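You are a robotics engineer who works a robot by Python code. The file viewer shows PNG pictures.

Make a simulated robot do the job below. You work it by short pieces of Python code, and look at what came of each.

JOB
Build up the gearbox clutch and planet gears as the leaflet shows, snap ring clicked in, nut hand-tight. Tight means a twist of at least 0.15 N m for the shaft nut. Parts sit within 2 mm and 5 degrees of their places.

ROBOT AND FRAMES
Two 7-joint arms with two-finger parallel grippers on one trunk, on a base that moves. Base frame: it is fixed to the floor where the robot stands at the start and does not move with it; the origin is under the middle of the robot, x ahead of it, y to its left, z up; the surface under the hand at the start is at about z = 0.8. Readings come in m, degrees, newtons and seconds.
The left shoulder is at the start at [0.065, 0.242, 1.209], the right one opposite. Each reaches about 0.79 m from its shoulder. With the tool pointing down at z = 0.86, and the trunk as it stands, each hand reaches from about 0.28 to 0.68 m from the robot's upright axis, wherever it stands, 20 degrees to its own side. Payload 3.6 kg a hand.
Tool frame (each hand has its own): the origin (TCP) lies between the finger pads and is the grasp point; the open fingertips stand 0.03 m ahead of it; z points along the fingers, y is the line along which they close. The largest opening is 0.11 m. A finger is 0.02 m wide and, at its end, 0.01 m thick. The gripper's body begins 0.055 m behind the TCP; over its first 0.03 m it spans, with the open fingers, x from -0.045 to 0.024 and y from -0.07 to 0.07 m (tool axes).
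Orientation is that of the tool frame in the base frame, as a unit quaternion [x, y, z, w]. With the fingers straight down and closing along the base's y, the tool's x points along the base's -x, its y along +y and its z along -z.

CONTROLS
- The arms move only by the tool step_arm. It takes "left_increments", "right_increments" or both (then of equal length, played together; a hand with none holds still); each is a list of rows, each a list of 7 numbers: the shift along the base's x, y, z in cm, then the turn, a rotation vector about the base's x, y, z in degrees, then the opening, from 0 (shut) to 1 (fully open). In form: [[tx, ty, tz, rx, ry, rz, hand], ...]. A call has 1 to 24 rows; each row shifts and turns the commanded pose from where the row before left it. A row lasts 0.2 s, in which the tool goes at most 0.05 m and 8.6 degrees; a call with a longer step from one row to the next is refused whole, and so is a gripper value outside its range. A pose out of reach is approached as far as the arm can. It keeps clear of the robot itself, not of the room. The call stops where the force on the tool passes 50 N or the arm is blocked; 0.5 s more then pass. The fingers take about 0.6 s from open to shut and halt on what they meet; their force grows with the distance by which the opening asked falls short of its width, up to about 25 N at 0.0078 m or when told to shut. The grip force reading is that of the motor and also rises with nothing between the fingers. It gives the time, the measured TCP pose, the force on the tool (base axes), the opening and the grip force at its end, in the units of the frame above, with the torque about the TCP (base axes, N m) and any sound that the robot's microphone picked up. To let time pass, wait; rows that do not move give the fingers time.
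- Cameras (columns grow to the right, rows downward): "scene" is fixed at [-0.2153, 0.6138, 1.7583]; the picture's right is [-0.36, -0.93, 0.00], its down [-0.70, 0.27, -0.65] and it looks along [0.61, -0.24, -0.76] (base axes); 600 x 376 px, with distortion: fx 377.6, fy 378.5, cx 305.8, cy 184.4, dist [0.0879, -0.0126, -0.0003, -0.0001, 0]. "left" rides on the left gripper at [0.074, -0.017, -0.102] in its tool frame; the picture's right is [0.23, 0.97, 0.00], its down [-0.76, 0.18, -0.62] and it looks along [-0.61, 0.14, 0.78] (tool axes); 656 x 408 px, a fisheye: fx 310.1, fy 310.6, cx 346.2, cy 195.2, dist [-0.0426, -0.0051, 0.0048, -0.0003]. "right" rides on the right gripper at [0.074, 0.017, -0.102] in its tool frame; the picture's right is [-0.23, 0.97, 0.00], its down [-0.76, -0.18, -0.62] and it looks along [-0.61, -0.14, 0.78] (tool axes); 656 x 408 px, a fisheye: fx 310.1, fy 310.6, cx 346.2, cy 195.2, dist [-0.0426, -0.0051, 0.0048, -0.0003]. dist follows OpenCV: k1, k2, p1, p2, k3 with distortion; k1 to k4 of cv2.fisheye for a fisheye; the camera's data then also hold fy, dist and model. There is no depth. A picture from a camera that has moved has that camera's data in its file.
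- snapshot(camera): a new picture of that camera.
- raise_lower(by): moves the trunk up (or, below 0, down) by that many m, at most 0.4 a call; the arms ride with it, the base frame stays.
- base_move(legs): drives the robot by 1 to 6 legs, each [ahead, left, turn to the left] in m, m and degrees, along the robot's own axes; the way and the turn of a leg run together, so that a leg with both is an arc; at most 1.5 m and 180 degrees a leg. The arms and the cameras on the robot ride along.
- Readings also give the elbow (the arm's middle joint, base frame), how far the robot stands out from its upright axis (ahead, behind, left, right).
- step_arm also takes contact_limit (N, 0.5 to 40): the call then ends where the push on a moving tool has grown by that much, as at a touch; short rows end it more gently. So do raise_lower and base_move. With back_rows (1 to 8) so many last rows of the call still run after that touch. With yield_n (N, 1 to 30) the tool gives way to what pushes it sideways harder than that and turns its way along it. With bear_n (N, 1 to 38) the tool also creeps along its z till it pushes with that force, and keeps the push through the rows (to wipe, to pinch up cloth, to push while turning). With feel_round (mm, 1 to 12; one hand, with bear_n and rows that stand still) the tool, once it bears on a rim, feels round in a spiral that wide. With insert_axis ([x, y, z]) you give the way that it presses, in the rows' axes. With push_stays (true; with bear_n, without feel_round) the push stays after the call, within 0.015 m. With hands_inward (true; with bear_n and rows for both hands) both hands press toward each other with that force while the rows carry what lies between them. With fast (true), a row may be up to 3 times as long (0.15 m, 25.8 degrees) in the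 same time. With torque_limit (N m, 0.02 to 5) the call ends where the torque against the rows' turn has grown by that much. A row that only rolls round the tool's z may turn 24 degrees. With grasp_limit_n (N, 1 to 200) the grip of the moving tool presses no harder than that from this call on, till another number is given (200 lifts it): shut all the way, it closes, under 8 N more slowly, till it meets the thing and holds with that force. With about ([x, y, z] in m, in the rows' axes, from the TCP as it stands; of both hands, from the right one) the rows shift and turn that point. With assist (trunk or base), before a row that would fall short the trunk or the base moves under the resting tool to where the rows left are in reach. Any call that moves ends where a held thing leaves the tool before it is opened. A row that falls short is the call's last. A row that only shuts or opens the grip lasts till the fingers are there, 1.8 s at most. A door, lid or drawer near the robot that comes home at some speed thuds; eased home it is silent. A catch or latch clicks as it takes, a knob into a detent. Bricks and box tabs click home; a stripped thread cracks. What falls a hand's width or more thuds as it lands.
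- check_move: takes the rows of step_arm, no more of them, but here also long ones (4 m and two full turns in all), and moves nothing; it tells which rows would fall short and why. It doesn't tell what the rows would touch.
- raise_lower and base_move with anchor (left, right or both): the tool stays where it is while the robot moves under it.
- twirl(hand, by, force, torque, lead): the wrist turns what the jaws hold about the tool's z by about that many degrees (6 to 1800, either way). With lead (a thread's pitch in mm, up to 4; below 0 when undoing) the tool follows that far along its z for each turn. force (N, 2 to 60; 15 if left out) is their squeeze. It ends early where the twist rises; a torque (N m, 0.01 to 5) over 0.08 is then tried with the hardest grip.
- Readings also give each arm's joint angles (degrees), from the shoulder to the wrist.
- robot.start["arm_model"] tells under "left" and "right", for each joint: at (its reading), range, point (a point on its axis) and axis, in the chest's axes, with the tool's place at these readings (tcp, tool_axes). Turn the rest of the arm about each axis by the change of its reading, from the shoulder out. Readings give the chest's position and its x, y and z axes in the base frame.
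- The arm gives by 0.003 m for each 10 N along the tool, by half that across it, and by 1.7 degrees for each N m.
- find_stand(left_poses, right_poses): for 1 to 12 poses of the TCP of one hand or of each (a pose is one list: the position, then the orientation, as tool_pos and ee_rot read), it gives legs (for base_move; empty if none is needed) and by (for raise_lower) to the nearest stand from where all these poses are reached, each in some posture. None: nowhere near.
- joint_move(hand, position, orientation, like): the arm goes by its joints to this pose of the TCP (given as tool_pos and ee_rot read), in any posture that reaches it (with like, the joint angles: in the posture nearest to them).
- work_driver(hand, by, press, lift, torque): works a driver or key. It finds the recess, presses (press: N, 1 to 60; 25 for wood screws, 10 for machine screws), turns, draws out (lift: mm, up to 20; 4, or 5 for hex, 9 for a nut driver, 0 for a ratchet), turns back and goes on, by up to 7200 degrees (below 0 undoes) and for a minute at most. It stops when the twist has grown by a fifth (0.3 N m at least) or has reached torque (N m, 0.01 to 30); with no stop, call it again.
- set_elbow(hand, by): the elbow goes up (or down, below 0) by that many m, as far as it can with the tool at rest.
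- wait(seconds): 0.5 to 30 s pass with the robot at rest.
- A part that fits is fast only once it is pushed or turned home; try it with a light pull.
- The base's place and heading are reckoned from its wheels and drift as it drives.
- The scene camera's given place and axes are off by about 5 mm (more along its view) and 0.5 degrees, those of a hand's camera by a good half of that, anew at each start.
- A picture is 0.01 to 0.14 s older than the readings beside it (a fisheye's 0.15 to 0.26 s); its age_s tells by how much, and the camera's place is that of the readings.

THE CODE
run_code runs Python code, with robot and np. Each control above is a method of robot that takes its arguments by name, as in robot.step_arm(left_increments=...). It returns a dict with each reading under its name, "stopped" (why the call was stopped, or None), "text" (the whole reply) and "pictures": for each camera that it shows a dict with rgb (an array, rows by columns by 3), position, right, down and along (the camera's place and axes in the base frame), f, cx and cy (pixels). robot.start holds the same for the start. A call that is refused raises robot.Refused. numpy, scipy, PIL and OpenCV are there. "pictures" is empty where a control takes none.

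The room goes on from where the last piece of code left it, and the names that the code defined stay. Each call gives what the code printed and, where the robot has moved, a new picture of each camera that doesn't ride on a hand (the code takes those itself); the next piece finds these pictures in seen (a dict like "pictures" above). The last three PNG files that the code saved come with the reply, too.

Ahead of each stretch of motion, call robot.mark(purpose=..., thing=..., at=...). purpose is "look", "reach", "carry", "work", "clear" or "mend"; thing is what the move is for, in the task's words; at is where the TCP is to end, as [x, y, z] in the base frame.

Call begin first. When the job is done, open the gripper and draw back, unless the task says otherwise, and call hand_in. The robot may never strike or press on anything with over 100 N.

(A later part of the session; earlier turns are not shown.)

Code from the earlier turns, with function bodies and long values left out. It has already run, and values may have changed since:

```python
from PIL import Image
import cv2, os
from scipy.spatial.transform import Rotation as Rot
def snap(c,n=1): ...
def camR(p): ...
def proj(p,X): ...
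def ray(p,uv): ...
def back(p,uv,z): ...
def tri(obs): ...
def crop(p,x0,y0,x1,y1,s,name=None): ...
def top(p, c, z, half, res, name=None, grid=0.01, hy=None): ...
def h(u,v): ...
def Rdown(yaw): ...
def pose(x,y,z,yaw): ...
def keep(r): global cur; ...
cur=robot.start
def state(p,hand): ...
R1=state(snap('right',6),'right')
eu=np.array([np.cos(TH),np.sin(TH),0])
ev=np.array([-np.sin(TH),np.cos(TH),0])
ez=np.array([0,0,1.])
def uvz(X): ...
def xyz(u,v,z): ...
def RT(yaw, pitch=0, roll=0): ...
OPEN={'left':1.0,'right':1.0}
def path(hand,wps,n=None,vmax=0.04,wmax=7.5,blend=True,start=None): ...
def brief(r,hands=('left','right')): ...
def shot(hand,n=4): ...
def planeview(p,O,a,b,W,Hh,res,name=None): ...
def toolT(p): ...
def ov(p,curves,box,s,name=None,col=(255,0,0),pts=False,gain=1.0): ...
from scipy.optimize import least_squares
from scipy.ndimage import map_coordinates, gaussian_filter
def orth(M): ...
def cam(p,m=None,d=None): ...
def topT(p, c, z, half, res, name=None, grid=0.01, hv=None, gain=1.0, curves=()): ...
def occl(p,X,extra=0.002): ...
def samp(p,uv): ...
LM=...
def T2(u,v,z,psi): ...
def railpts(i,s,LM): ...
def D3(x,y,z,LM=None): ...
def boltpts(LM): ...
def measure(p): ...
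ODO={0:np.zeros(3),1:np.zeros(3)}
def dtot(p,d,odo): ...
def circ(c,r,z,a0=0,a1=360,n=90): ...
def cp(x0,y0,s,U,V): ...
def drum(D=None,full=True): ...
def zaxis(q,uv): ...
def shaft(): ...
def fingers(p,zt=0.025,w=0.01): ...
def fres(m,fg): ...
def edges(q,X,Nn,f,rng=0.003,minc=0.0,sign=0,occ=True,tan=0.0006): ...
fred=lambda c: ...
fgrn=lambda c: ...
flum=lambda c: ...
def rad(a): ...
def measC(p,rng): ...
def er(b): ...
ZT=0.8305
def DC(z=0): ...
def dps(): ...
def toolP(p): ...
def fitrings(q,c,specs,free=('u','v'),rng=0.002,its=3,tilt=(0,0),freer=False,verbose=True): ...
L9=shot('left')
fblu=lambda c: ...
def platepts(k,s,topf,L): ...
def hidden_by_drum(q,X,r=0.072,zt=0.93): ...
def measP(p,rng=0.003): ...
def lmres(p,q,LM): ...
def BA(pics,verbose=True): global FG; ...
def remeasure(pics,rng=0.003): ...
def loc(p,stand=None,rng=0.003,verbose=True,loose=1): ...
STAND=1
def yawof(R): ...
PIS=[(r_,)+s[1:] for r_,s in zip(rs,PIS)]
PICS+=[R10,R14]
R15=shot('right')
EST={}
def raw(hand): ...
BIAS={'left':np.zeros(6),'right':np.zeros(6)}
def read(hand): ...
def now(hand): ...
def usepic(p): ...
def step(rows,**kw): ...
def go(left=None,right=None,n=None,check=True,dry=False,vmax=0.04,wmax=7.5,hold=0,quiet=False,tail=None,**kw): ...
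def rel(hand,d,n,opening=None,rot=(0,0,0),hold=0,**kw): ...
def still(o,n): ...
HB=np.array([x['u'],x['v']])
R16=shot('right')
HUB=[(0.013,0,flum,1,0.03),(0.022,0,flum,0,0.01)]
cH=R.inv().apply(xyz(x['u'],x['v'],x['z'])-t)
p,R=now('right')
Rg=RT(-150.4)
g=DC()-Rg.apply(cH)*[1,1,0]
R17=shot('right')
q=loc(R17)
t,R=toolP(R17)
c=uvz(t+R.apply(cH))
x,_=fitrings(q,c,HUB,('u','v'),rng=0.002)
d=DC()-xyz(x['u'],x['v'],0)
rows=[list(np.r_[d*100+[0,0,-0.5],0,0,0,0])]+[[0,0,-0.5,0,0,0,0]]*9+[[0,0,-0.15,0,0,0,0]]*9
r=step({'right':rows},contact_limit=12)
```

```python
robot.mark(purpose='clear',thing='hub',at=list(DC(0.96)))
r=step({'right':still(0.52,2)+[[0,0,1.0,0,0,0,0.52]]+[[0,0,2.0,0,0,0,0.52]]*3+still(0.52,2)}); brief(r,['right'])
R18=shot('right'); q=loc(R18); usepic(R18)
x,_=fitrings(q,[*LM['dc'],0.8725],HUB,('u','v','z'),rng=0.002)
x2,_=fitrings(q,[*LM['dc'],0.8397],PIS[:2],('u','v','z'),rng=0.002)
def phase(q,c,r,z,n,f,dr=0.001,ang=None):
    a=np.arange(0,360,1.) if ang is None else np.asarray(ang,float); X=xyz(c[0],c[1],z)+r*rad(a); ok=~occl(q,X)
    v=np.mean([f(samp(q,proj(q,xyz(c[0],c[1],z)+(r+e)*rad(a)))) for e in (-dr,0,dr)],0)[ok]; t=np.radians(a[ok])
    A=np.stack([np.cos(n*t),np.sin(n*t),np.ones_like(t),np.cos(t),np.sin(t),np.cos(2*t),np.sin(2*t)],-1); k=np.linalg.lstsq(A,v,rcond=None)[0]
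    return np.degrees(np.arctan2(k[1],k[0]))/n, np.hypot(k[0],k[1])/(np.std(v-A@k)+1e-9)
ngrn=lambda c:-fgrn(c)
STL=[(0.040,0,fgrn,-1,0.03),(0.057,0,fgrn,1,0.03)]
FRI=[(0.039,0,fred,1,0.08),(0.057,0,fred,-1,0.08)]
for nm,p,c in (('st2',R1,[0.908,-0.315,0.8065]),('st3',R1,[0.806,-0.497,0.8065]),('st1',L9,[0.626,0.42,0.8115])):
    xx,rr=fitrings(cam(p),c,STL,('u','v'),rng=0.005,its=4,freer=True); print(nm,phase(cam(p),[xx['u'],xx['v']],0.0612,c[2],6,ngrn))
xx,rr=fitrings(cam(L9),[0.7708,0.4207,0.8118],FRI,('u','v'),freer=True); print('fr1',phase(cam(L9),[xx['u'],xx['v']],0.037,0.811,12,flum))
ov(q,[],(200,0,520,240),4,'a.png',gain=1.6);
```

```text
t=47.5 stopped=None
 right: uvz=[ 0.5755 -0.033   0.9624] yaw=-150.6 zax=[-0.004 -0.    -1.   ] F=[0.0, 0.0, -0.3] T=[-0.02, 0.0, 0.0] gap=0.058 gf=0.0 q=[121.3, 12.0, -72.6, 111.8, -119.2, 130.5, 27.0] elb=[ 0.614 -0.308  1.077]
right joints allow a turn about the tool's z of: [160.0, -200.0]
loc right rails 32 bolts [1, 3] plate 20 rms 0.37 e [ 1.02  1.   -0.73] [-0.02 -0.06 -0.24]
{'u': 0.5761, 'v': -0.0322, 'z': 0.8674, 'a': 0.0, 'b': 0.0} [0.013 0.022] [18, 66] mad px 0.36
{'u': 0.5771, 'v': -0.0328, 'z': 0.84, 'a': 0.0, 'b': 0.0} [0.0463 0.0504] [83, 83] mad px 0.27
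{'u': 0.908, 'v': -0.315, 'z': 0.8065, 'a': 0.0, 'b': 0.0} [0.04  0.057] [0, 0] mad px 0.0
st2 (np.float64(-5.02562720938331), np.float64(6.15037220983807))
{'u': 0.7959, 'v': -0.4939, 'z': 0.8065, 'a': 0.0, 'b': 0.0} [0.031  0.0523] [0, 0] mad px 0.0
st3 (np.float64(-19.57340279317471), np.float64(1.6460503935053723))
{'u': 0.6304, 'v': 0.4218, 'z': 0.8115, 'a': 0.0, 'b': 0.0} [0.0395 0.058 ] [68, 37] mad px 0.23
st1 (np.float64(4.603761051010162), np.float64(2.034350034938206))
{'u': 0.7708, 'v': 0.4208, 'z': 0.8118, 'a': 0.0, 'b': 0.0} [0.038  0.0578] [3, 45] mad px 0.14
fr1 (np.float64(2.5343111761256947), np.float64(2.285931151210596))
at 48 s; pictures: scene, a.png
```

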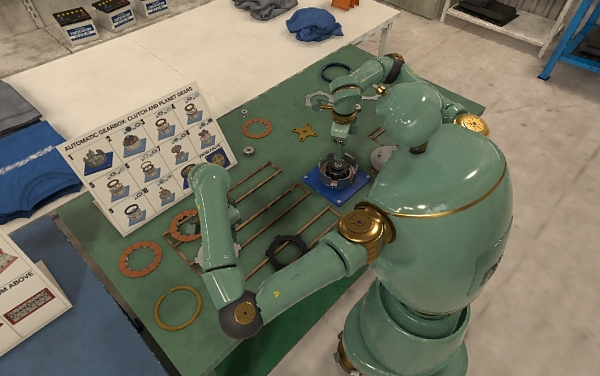

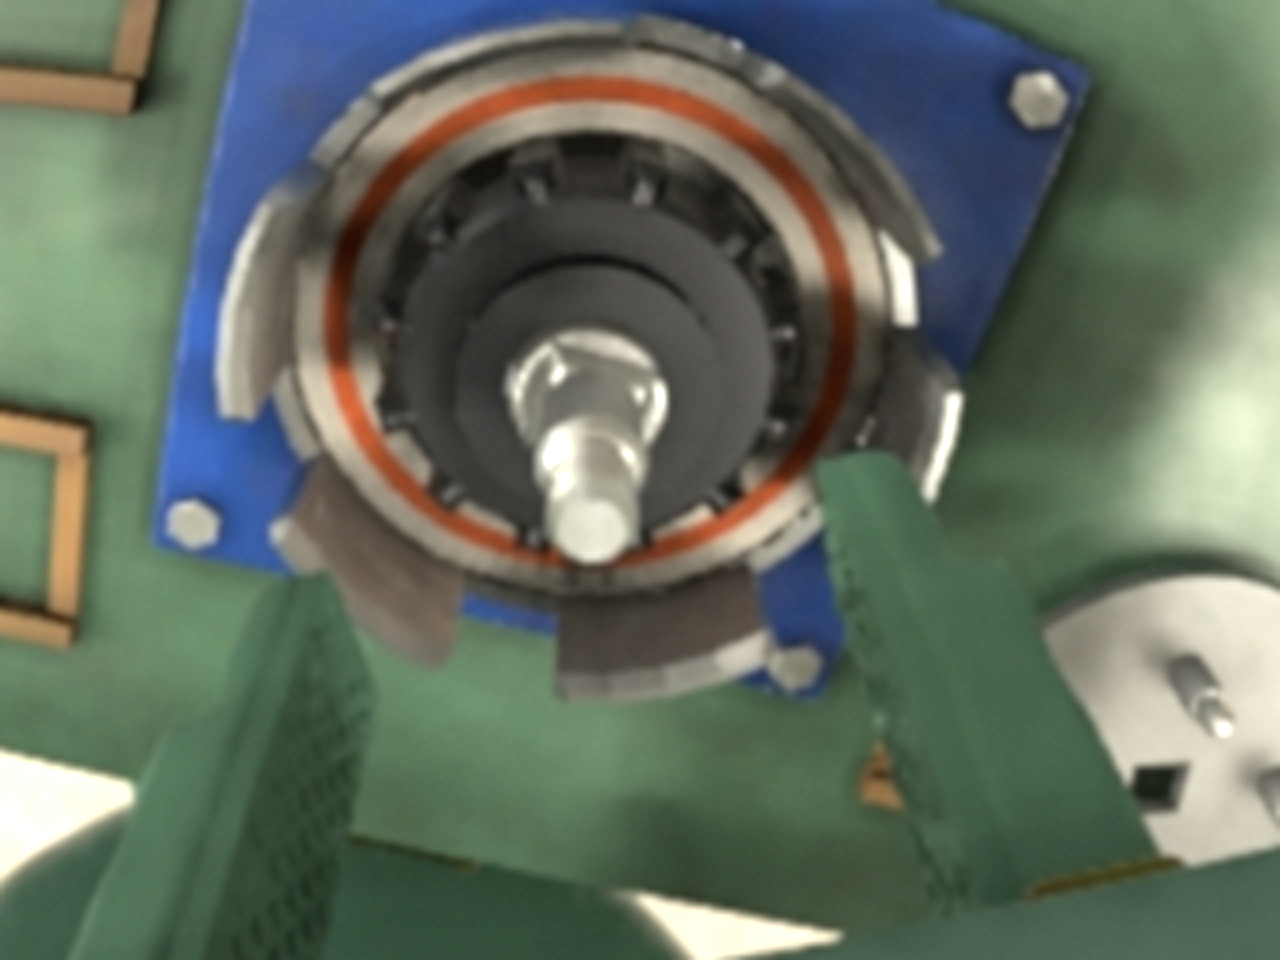

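```python
PICS+=[R18]; R18['skipC']=True
def rimpose(hand,c,b,r):
    return xyz(c[0],c[1],0)+r*er(b), RT(b-270)
ST2=[0.9075,-0.3165]; gR,RgR=rimpose('right',ST2,131.8,0.0515)
gL,RgL=rimpose('left',[0.7708,0.4208],167.5,0.0455)
robot.mark(purpose='reach',thing='steel plate (right hand), friction disc (left hand)',at=list(gR+ZT*ez))
r=go(right=[(xyz(0.66,-0.10,0.962),RT(-147),0.5),(gR+xyz(-0.03,0.025,0.90),RgR,0.4),(gR+0.862*ez,RgR,0.4)],left=[(gL+xyz(-0.02,0,0.895),RgL,0.35),(gL+0.865*ez,RgL,0.35)],hold=2)
R19=shot('right');L19=shot('left'); qr=loc(R19); ql=loc(L19)
xs,rr=fitrings(qr,[*ST2,0.8065],STL,('u','v'),rng=0.004,its=4,freer=True); ps=phase(qr,[xs['u'],xs['v']],0.0612,0.8065,6,ngrn); print(ps)
xf,rr=fitrings(ql,[0.7708,0.4207,0.8118],FRI,('u','v'),freer=True); pf=phase(ql,[xf['u'],xf['v']],0.037,0.811,12,flum); print(pf)
topT(qr,[xs['u'],xs['v']],0.8065,0.075,0.00015,'a.png');topT(ql,[xf['u'],xf['v']],0.8118,0.075,0.00015,'b.png');
```

```text
t=51.1 stopped=None
 left: uvz=[0.7257 0.4285 0.8669] yaw=-102.5 zax=[ 0.003 -0.001 -1.   ] F=[0.0, -0.7, -0.1] T=[-0.04, -0.03, -0.01] gap=0.0388 gf=0.0 q=[88.6, 66.4, -51.6, 89.1, 133.5, -138.4, -31.3] elb=[0.453 0.491 0.973]
 right: uvz=[ 0.8739 -0.2801  0.8631] yaw=-137.9 zax=[-0.001  0.006 -1.   ] F=[0.3, 0.5, -0.6] T=[-0.03, -0.01, -0.03] gap=0.044 gf=0.0 q=[116.8, 26.1, -94.9, 52.5, -120.5, 112.5, -52.7] elb=[ 0.606 -0.383  1.04 ]
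left joints allow a turn about the tool's z of: [160.0, -220.0]
right joints allow a turn about the tool's z of: [240.0, -120.0]
loc right rails 0 bolts [1] plate 13 rms 0.25 e [-0.07  0.22  0.31] [ 0.09  0.1  -0.05]
loc left rails 16 bolts [] plate 0 rms 0.19 e [ 0.66  1.06 -0.76] [ 0.04 -0.2  -0.06]
{'u': 0.9075, 'v': -0.3071, 'z': 0.8065, 'a': 0.0, 'b': 0.0} [0.0406 0.0567] [0, 8] mad px 0.03
(np.float64(10.622242659873741), np.float64(1.834182549350506))
{'u': 0.7717, 'v': 0.4194, 'z': 0.8118, 'a': 0.0, 'b': 0.0} [0.039  0.0579] [46, 54] mad px 0.35
(np.float64(3.0156011454671763), np.float64(1.846384737228654))
at 51 s; pictures: scene, a.png, b.png
```

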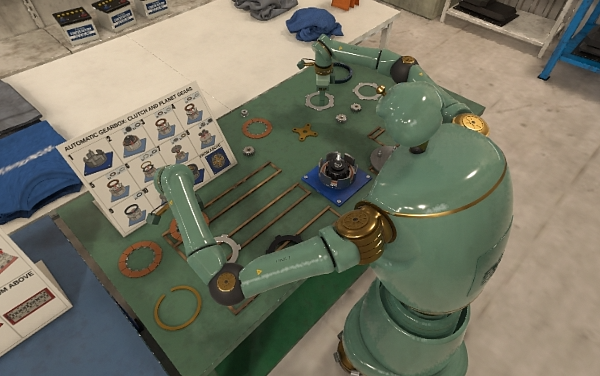

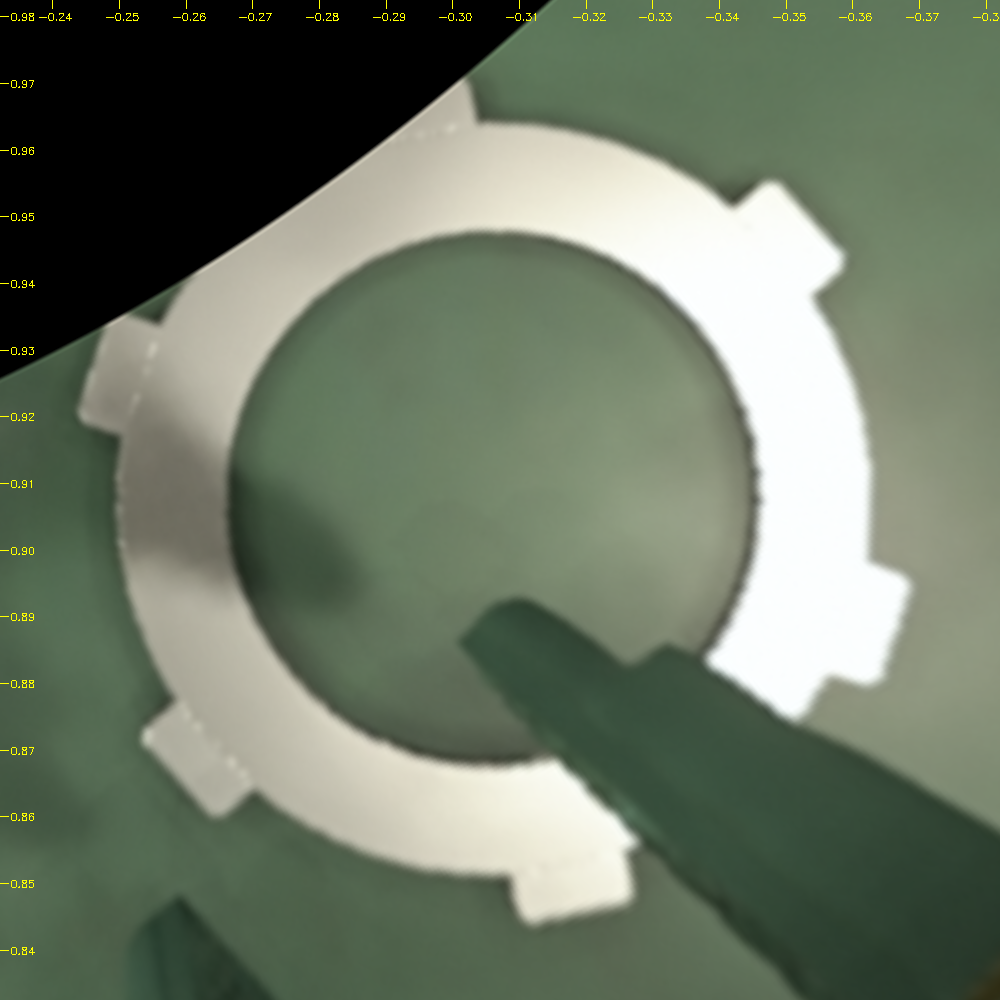

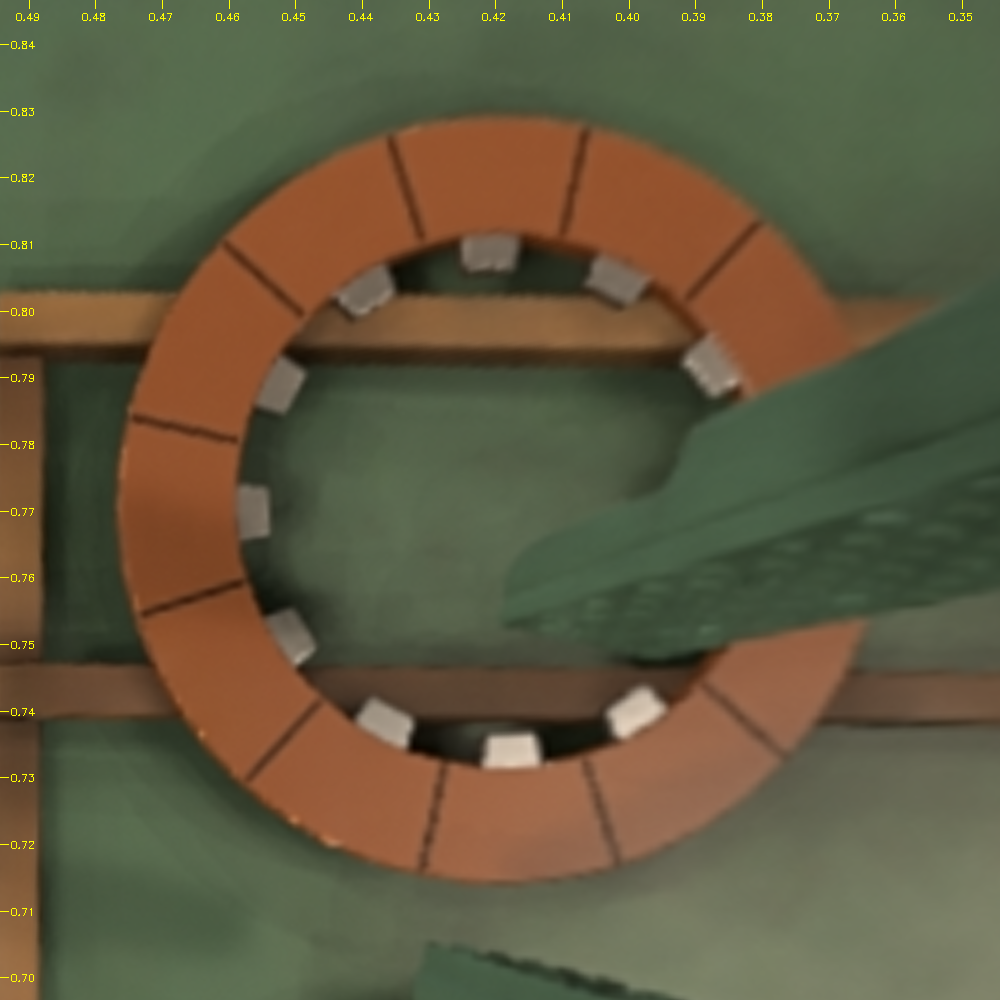

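```python
def arc2(r,a0,a1,n,s=1):
    a=np.radians(np.linspace(a0,a1,n)); N=np.stack([np.cos(a),np.sin(a)],-1); return np.c_[r*N,s*N,np.zeros(n)]
def seg2(p0,p1,nrm,n,dz=0):
    t=(np.arange(n)+.5)[:,None]/n; return np.c_[np.array(p0)*(1-t)+np.array(p1)*t,np.tile(nrm,(n,1)),np.full(n,dz)]
def rot2(S,a):
    a=np.radians(a); M=np.array([[np.cos(a),np.sin(a)],[-np.sin(a),np.cos(a)]]); return np.c_[S[:,:2]@M,S[:,2:4]@M,S[:,4]]
def rep(S,n): return np.vstack([rot2(S,360*k/n) for k in range(n)])
STEEL=rep(np.vstack([arc2(0.040,3,57,10,-1),arc2(0.0565,12,48,8),seg2((0.0635,-0.006),(0.0635,0.006),(1,0),3),seg2((0.058,0.008),(0.0625,0.008),(0,1),3),seg2((0.058,-0.008),(0.0625,-0.008),(0,-1),3)]),6)
FRIC=rep(np.vstack([arc2(0.0572,2,28,5),arc2(0.040,10,20,2,-1),seg2((0.035,-0.003),(0.035,0.003),(-1,0),2),seg2((0.0358,0.004),(0.039,0.004),(0,1),2,-0.0005),seg2((0.0358,-0.004),(0.039,-0.004),(0,-1),2,-0.0005)]),12)
def place(S,x):
    S=rot2(S,x['yaw']); k=x.get('s',1.0)
    return xyz(x['u'],x['v'],x['z'])+k*S[:,:1]*eu+k*S[:,1:2]*ev+(S[:,4:5]+x.get('a',0)*S[:,:1]+x.get('b',0)*S[:,1:2])*ez, S[:,2:3]*eu+S[:,3:4]*ev
def edgesC(q,X,Nn,rng,minc=12,tan=0.0004):
    o=np.linspace(-rng,rng,41); Tn=np.cross(ez,Nn)
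    Y=X[:,None,None,:]+o[None,:,None,None]*Nn[:,None,None,:]+np.array([-tan,0,tan])[None,None,:,None]*Tn[:,None,None,:]
    c=samp(q,proj(q,Y)).mean(2); sg=max(1.0,0.00025/(o[1]-o[0])); g=np.linalg.norm(np.gradient(gaussian_filter(c,(0,sg,0),mode='nearest'),axis=1),axis=-1)/(o[1]-o[0])*0.001
    gw=g*np.exp(-0.5*(o/rng)**2); k=gw[:,2:-2].argmax(1)+2; i=np.arange(len(X)); a,b,d=g[i,k-1],g[i,k],g[i,k+1]
    off=o[k]+np.clip(0.5*(a-d)/(np.minimum(a-2*b+d,-1e-6)),-2,2)*(o[1]-o[0])
    ok=(k>2)&(k<38)&(b>minc)&~occl(q,X,0.001)&~occl(q,X+Nn*rng,0.0005)&~occl(q,X-Nn*rng,0.0005)
    P=X+off[:,None]*Nn; uv=proj(q,P); tt=proj(q,P+Tn*0.001)-uv; tt/=np.linalg.norm(tt,axis=1)[:,None]
    return i[ok],uv[ok],np.stack([-tt[:,1],tt[:,0]],-1)[ok]
def fitshape(q,S,x,free=('u','v','yaw'),rngs=(0.003,0.002,0.0012,0.0012),minc=12,verbose=True):
    x=dict(dict(a=0.,b=0.,s=1.,yaw=0.),**x); sc=np.array([{'yaw':1.,'a':.02,'b':.02,'s':.02}.get(k,1e-3) for k in free])
    for rng in rngs:
        X,N=place(S,x); i,uv,nn=edgesC(q,X,N,rng,minc); y0=np.array([x[k] for k in free],float)
        f=lambda y: np.r_[((proj(q,place(S[i],dict(x,**dict(zip(free,y))))[0])-uv)*nn).sum(1),(y-y0)/sc*0.02]
        s=least_squares(f,y0,loss='cauchy',f_scale=0.4 if rng<0.0025 else 1.0,x_scale=sc); x.update(zip(free,map(float,s.x)))
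    if verbose: print({k:round(float(v),4) for k,v in x.items()},len(i),'/',len(S),'mad px',np.median(np.abs(s.fun)).round(2))
    return x
def showfit(q,S,x,name=None,half=0.075,res=0.00015,gain=1.0,curves=()):
    a=topT(q,[x['u'],x['v']],x['z'],half,res,gain=gain,curves=curves); X=place(S,x)[0]; o=q['position']; X=o+(X-o)*((x['z']-o[2])/(X[:,2]-o[2]))[:,None]
    for w in uvz(X): cv2.circle(a,(int(((x['v']+half-w[1])/res-.5)*16),int(((x['u']+half-w[0])/res-.5)*16)),24,(0,0,255),-1,cv2.LINE_AA,4)
    if name: Image.fromarray(a).save(name)
    return a
xs=fitshape(qr,STEEL,dict(u=0.9078,v=-0.3063,z=0.8065,yaw=11.7),('u','v','yaw','s'))
xf=fitshape(ql,FRIC,dict(u=0.7717,v=0.4194,z=0.8118,yaw=2.5),('u','v','yaw','s'))
usepic(R19);usepic(L19)
gR,RgR=rimpose('right',[xs['u'],xs['v']],xs['yaw']+120,0.0511); gL,RgL=rimpose('left',[xf['u'],xf['v']],xf['yaw']+165,0.0454)
assert abs(xs['yaw']-11.7)<2 and abs(xf['yaw']-2.5)<2
r=go(right=[(gR+0.845*ez,RgR,0.36),(gR+0.8345*ez,RgR,0.36)],left=[(gL+0.850*ez,RgL,0.32),(gL+0.840*ez,RgL,0.32)],n=4)
def touchgrip(hand,n=9,close=0.0):
    o=OPEN[hand]
    r=step({hand:[[0,0,-0.1,0,0,0,o]]*n},contact_limit=2.5); brief(r,[hand])
    if not r['stopped']: raise RuntimeError('no touch')
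    z=now(hand)[0][2]
    r=step({hand:[[0,0,0.02,0,0,0,close]]+still(close,3)}); brief(r,[hand]); return z
zr=touchgrip('right'); zl=touchgrip('left',10)
R20=shot('right');L20=shot('left')
crop(R20,0,0,656,408,2,'a.png');crop(L20,0,0,656,408,2,'b.png');
```

```text
{'a': 0.0, 'b': 0.0, 's': 1.0006, 'yaw': 12.1196, 'u': 0.9077, 'v': -0.306, 'z': 0.8065} 120 / 162 mad px 0.2
{'a': 0.0, 'b': 0.0, 's': 1.0031, 'yaw': 2.4788, 'u': 0.7716, 'v': 0.419, 'z': 0.8118} 123 / 156 mad px 0.29
t=52.5 stopped=None
 left: uvz=[0.7265 0.4278 0.8407] yaw=-102.5 zax=[-0.006 -0.005 -1.   ] F=[-0.4, 0.4, -0.2] T=[0.02, 0.0, -0.02] gap=0.0358 gf=0.0 q=[83.8, 65.9, -49.9, 88.9, 128.8, -133.7, -35.1] elb=[0.451 0.486 0.959]
 right: uvz=[ 0.8724 -0.2672  0.8337] yaw=-137.9 zax=[ 0.    -0.002 -1.   ] F=[-0.4, -0.2, -0.6] T=[0.02, 0.01, 0.0] gap=0.04 gf=0.1 q=[113.5, 25.6, -94.2, 54.4, -121.0, 109.0, -48.5] elb=[ 0.604 -0.38   1.025]
left joints allow a turn about the tool's z of: [150.0, -220.0]
right joints allow a turn about the tool's z of: [230.0, -120.0]
t=54.4 stopped=stopped in row 7 (right hand): the force on the tool changed by as much as was asked; the commanded pose now lies on the row's line, as far along as the tool got
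 right: uvz=[ 0.8742 -0.2675  0.8309] yaw=-137.9 zax=[ 0.    -0.002 -1.   ] F=[0.7, 0.5, -0.1] T=[0.01, 0.03, 0.01] gap=0.04 gf=0.0 q=[113.1, 25.4, -94.2, 53.8, -121.0, 108.6, -48.7] elb=[ 0.606 -0.377  1.019]
right joints allow a turn about the tool's z of: [230.0, -120.0]
stopped in row 7 (right hand): the force on the tool changed by as much as was asked; the commanded pose now lies on the row's line, as far along as the tool got
t=55.6 stopped=None
 right: uvz=[ 0.8724 -0.2697  0.8312] yaw=-137.9 zax=[ 0.003 -0.004 -1.   ] F=[-0.4, -0.4, -0.1] T=[0.02, -0.05, -0.05] gap=0.0243 gf=25.3 q=[113.1, 25.6, -94.2, 54.2, -121.0, 108.6, -48.4] elb=[ 0.607 -0.38   1.024]
right joints allow a turn about the tool's z of: [230.0, -120.0]
t=57.2 stopped=stopped in row 5 (left hand): the force on the tool changed by as much as was asked; the commanded pose now lies on the row's line, as far along as the tool got
 left: uvz=[0.7283 0.4274 0.8378] yaw=-102.5 zax=[-0.006 -0.005 -1.   ] F=[0.7, 0.0, 0.0] T=[-0.04, -0.01, 0.01] gap=0.0358 gf=0.0 q=[83.5, 65.9, -49.9, 89.0, 128.4, -133.3, -35.3] elb=[0.451 0.487 0.957]
left joints allow a turn about the tool's z of: [150.0, -220.0]
stopped in row 5 (left hand): the force on the tool changed by as much as was asked; the commanded pose now lies on the row's line, as far along as the tool got
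t=58.3 stopped=None
 left: uvz=[0.7277 0.4291 0.8388] yaw=-102.5 zax=[-0.009 -0.004 -1.   ] F=[0.4, 0.0, 0.0] T=[-0.02, 0.02, -0.03] gap=0.0224 gf=24.8 q=[83.5, 65.9, -49.9, 88.8, 128.5, -133.4, -35.4] elb=[0.451 0.487 0.957]
left joints allow a turn about the tool's z of: [150.0, -220.0]
at 58 s; pictures: scene, a.png, b.png
```

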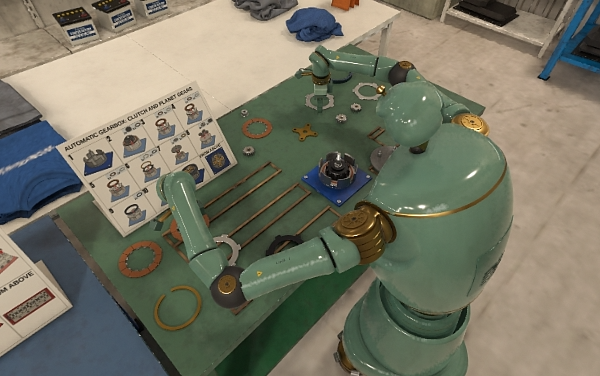

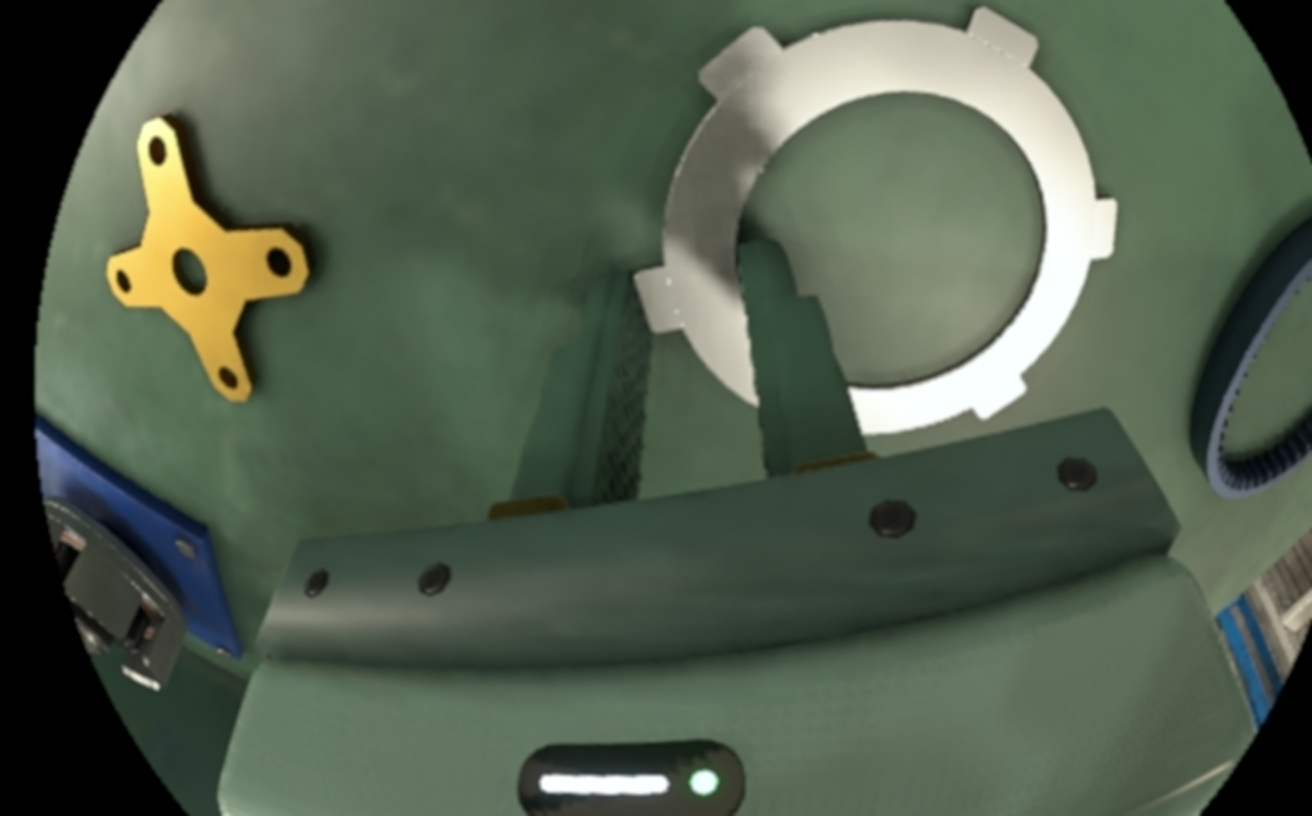

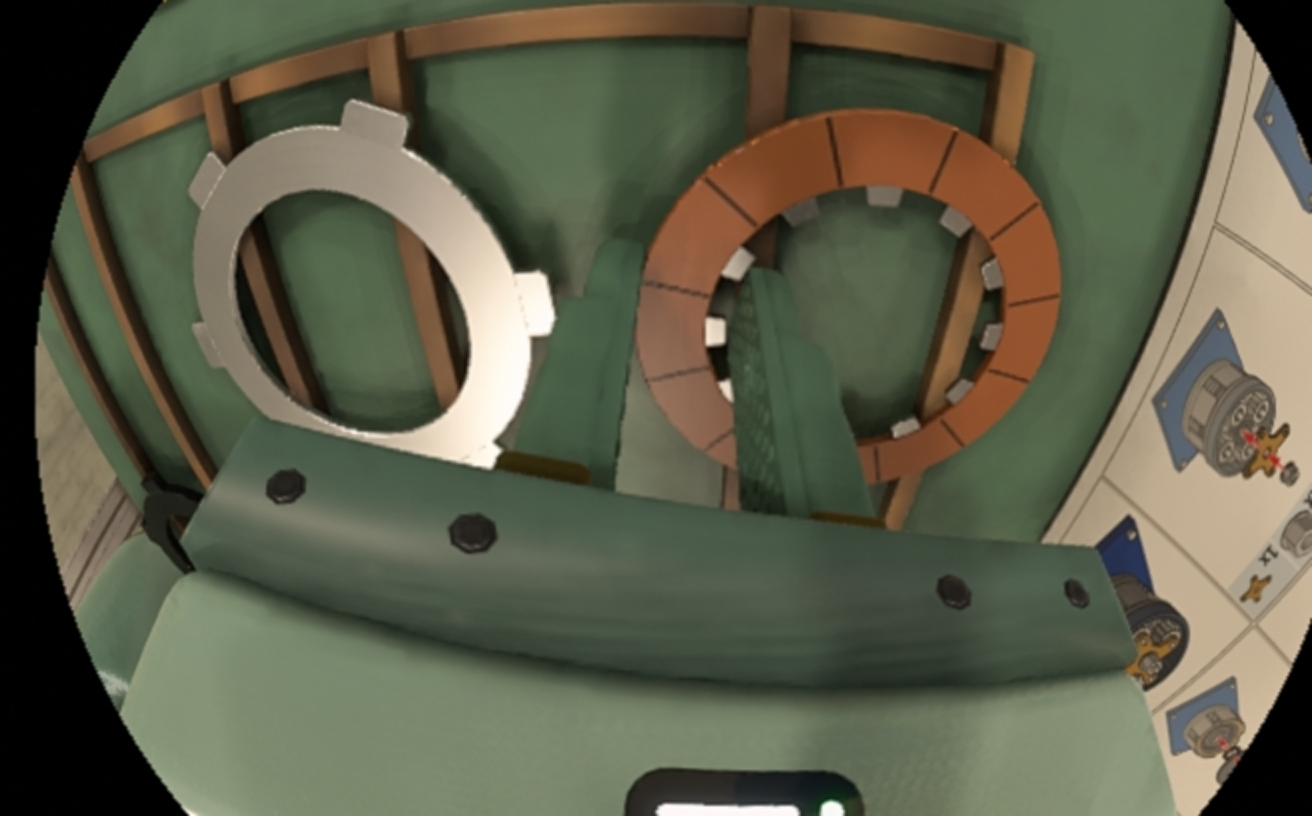

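```python
def inhand(p,x):
    t,R=toolP(p); return dict(c=R.inv().apply(xyz(x['u'],x['v'],x['z'])-t),dy=x['yaw']-yawof(R))
def predict(p,H):
    t,R=toolP(p); c=uvz(t+R.apply(H['c'])); return dict(u=c[0],v=c[1],z=c[2],yaw=yawof(R)+H['dy'])
def wrap(a,per): return (a+per/2)%per-per/2
def goal(H,c,yaw,per,near):
    y=near+wrap(yaw-H['dy']-near,per); R=RT(y); return xyz(c[0],c[1],0)-R.apply(H['c'])*[1,1,0],R
qr=loc(R20);ql=loc(L20);usepic(R20);usepic(L20)
x=fitshape(qr,STEEL,dict(xs,s=1.),('u','v','yaw','z')); HR=inhand(R20,x)
x=fitshape(ql,FRIC,dict(xf,s=1.),('u','v','yaw','z')); HL=inhand(L20,x); print(HR,HL)
g,Rg=goal(HR,LM['dc'],dps(),60,-150)
pR,RR=now('right'); pL,RL=now('left')
robot.mark(purpose='carry',thing='steel plate',at=list(g+0.891*ez))
r=go(right=[(pR+0.04*ez,RR),(0.55*pR*[1,1,0]+0.45*g+0.965*ez,Rg),(g+0.966*ez,Rg)],left=[(pL+0.04*ez,RL),(xyz(0.60,0.30,0.965),RT(-110))],vmax=0.035,tail={'right':still(0,1)+[[0,0,-1.5,0,0,0,0]]*4},hold=2)
R21=shot('right'); q=loc(R21); x=fitshape(q,STEEL,predict(R21,HR),('u','v','yaw','a','b')); print(predict(R21,HR),LM['dc'],dps())
ov(q,[],(270,0,600,240),4,'a.png',gain=1.2);
L21=shot('left'); crop(L21,0,0,656,408,2,'b.png');
```

```text
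loc right rails 0 bolts [1] plate 9 rms 0.35 e [0.23 0.65 0.1 ] [ 0.05  0.02 -0.26]
loc left rails 7 bolts [] plate 0 rms 0.2 e [ 0.24  0.43 -0.38] [ 0.01 -0.1  -0.04]
{'a': 0.0, 'b': 0.0, 's': 1.0, 'yaw': 11.9515, 'u': 0.9072, 'v': -0.3068, 'z': 0.808} 111 / 162 mad px 0.25
{'a': 0.0, 'b': 0.0, 's': 1.0, 'yaw': 0.8224, 'u': 0.7719, 'v': 0.4177, 'z': 0.8117} 108 / 156 mad px 0.26
{'c': array([0.00049905, 0.05095546, 0.02351657]), 'dy': np.float64(150.09680682171143)} {'c': array([-0.00179395,  0.0456908 ,  0.02647568]), 'dy': np.float64(103.33868007827579)}
t=62.8 stopped=None
 left: uvz=[0.599  0.3002 0.9644] yaw=-109.9 zax=[ 0.004 -0.    -1.   ] F=[-0.1, 0.4, -1.1] T=[-0.02, 0.02, -0.01] gap=0.0224 gf=25.1 q=[130.8, 73.7, -83.7, 124.1, 163.1, -138.3, -3.1] elb=[0.415 0.504 1.058]
 right: uvz=[0.5504 0.0117 0.9045] yaw=-150.3 zax=[ 0.    -0.002 -1.   ] F=[-0.4, 0.6, -1.1] T=[0.06, 0.04, 0.01] gap=0.0243 gf=24.8 q=[113.5, 3.7, -77.0, 113.0, -125.4, 125.4, 36.7] elb=[ 0.624 -0.264  1.038]
left joints allow a turn about the tool's z of: [170.0, -190.0]
right joints allow a turn about the tool's z of: [160.0, -210.0]
loc right rails 31 bolts [] plate 13 rms 0.27 e [0.11 0.51 0.09] [ 0.02  0.06 -0.18]
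{'a': 0.0002, 'b': -0.0017, 's': 1.0, 'yaw': -0.138, 'u': 0.5761, 'v': -0.0318, 'z': 0.8811} 108 / 162 mad px 0.26
{'u': np.float64(0.5760465738012076), 'v': np.float64(-0.03190580119014857), 'z': np.float64(0.8811204211050473), 'yaw': np.float64(-0.35334539202290216)} [ 0.57685681 -0.03272296] -0.4133085236450317
at 63 s; pictures: scene, a.png, b.png
```

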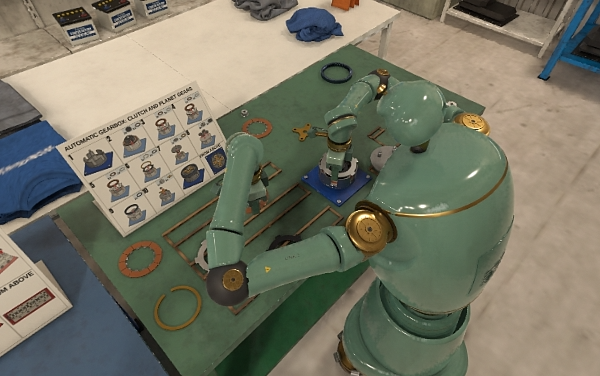

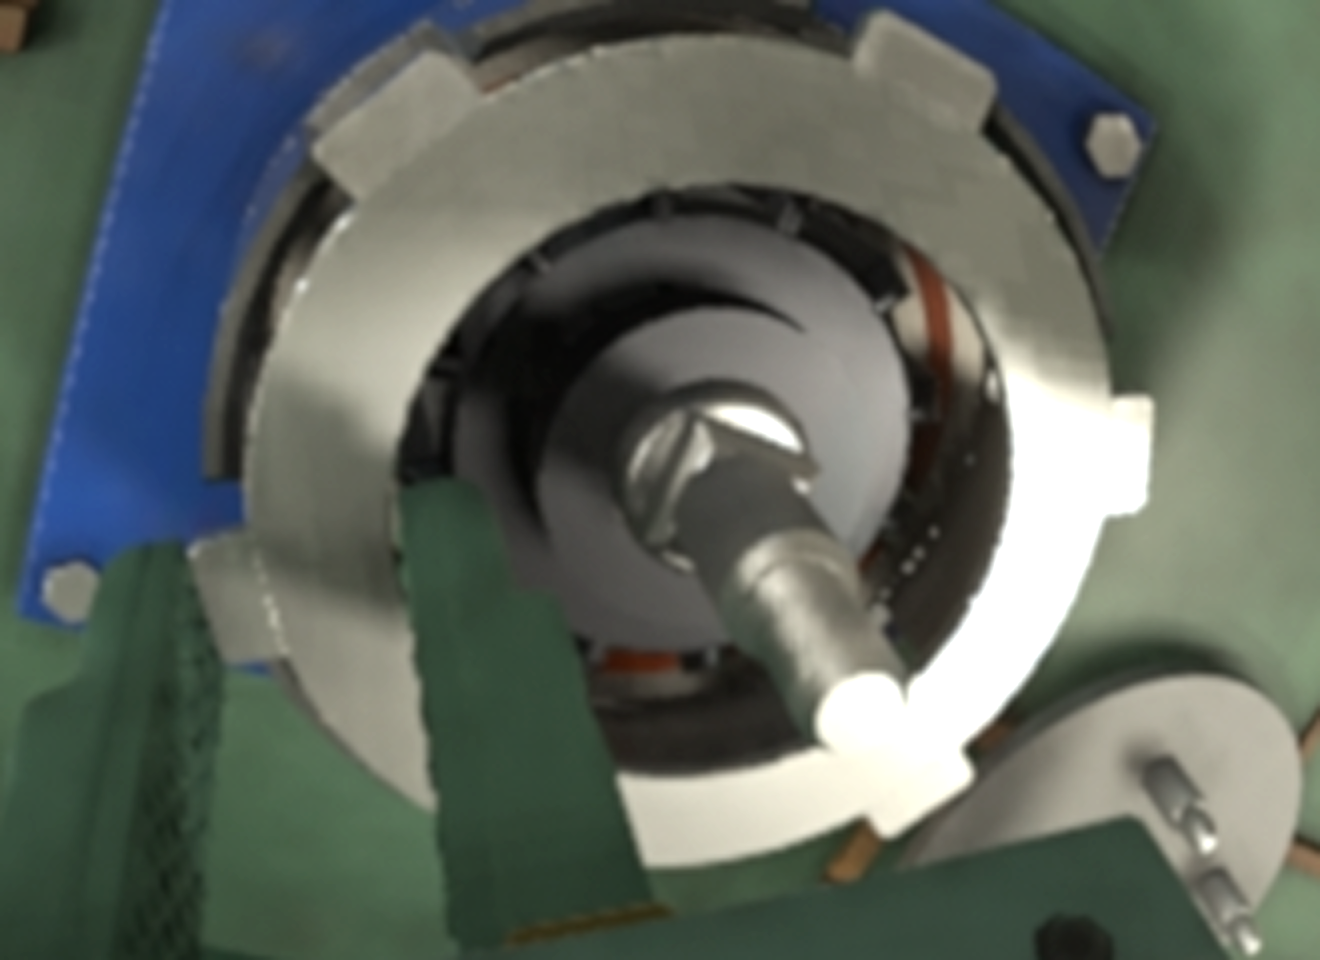

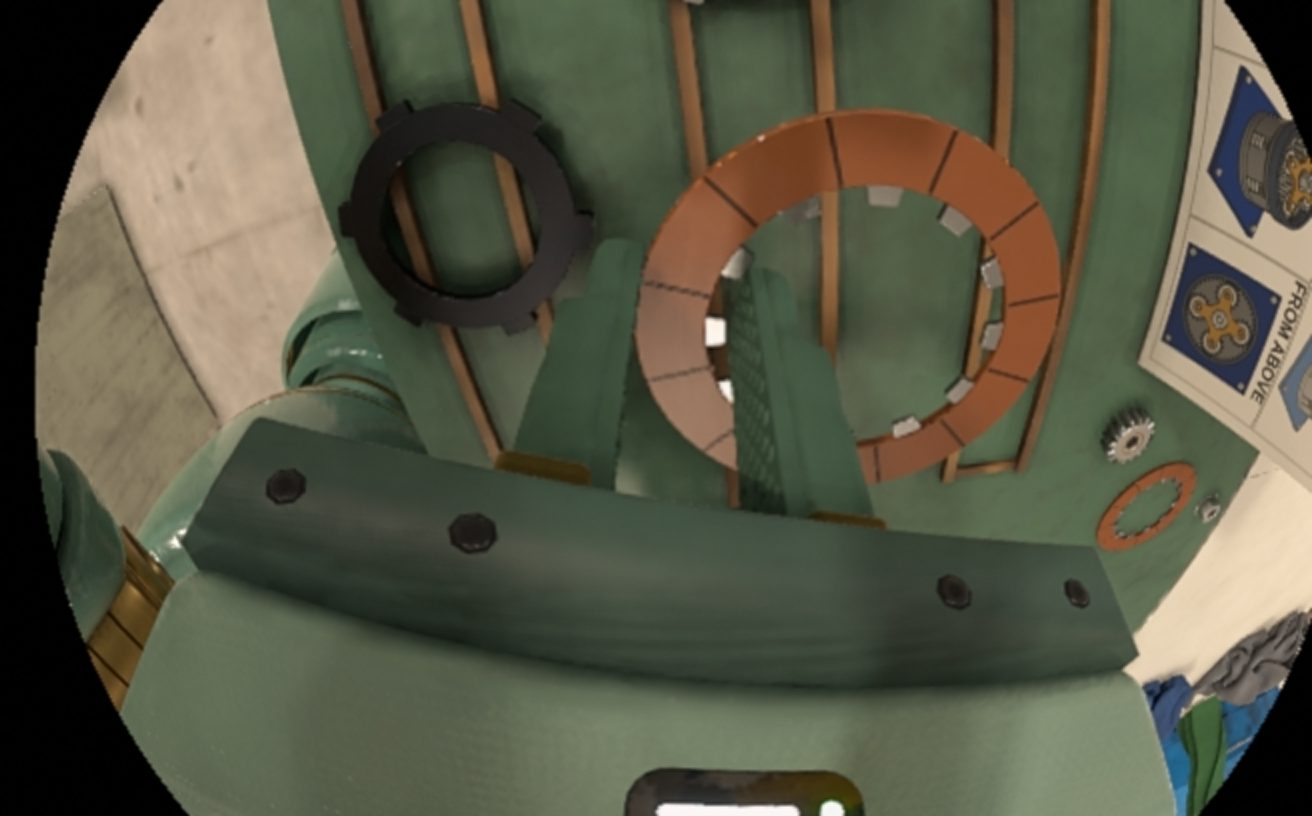

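```python
def lower(hand,p,x,c,yaw,per,ztcp,limit=4,dz=0.002,first=0.003):
    usepic(p); t,R=now(hand); dy=wrap(yaw-x['yaw'],per); Z=Rot.from_euler('z',dy,degrees=True)
    d=xyz(c[0],c[1],0)+Z.apply(t-xyz(x['u'],x['v'],0))-t; o=OPEN[hand]; D=t[2]-first-ztcp; n=max(1,int(np.ceil(D/dz)))
    print('corr',(uvz(d)*1e3).round(2),round(dy,2))
    r=step({hand:[list(np.r_[d*100-[0,0,first*100],0,0,dy,o])]+[[0,0,-D/n*100,0,0,0,o]]*n},contact_limit=limit); brief(r,[hand]); return r
r=lower('right',R21,x,LM['dc'],dps(),60,0.8915)
```

```text
corr [ 0.99 -0.77  0.  ] -0.28
t=64.5 stopped=None
 right: uvz=[0.5518 0.0135 0.8923] yaw=-150.3 zax=[ 0.    -0.002 -1.   ] F=[-0.3, 0.4, -1.9] T=[0.04, 0.07, 0.02] gap=0.0243 gf=25.4 q=[112.1, 3.9, -78.4, 113.4, -126.4, 124.1, 37.3] elb=[ 0.623 -0.262  1.031]
right joints allow a turn about the tool's z of: [160.0, -220.0]
at 65 s; pictures: scene
```

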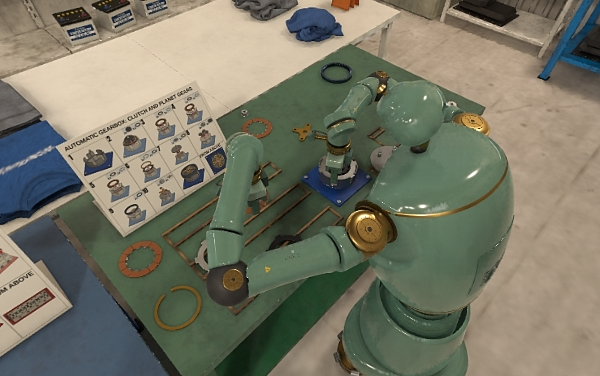

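```python
robot.mark(purpose='clear',thing='steel plate',at=list(now('right')[0]+0.07*ez))
r=step({'right':still(0.28,3)}); brief(r,['right'])
R22=shot('right'); q=loc(R22); usepic(R22)
x=fitshape(q,STEEL,dict(u=LM['dc'][0],v=LM['dc'][1],z=0.8425,yaw=0),('u','v','yaw','z'),rngs=(0.002,0.0015,0.001))
ov(q,[],(270,0,600,240),4,'a.png',gain=1.2); showfit(q,STEEL,x,'b.png');
```

```text
t=65.7 stopped=None
 right: uvz=[0.5514 0.0116 0.8922] yaw=-150.6 zax=[-0.     0.002 -1.   ] F=[-0.4, 0.0, 0.3] T=[0.0, -0.01, 0.0] gap=0.031 gf=0.1 q=[112.0, 4.0, -78.3, 113.6, -126.4, 124.2, 37.6] elb=[ 0.622 -0.266  1.029]
right joints allow a turn about the tool's z of: [160.0, -220.0]
loc right rails 27 bolts [] plate 14 rms 0.34 e [-0.04  0.24 -0.6 ] [-0.05  0.06 -0.18]
{'a': 0.0, 'b': 0.0, 's': 1.0, 'yaw': -0.4788, 'u': 0.5771, 'v': -0.0319, 'z': 0.8448} 101 / 162 mad px 0.4
at 66 s; pictures: scene, a.png, b.png
```

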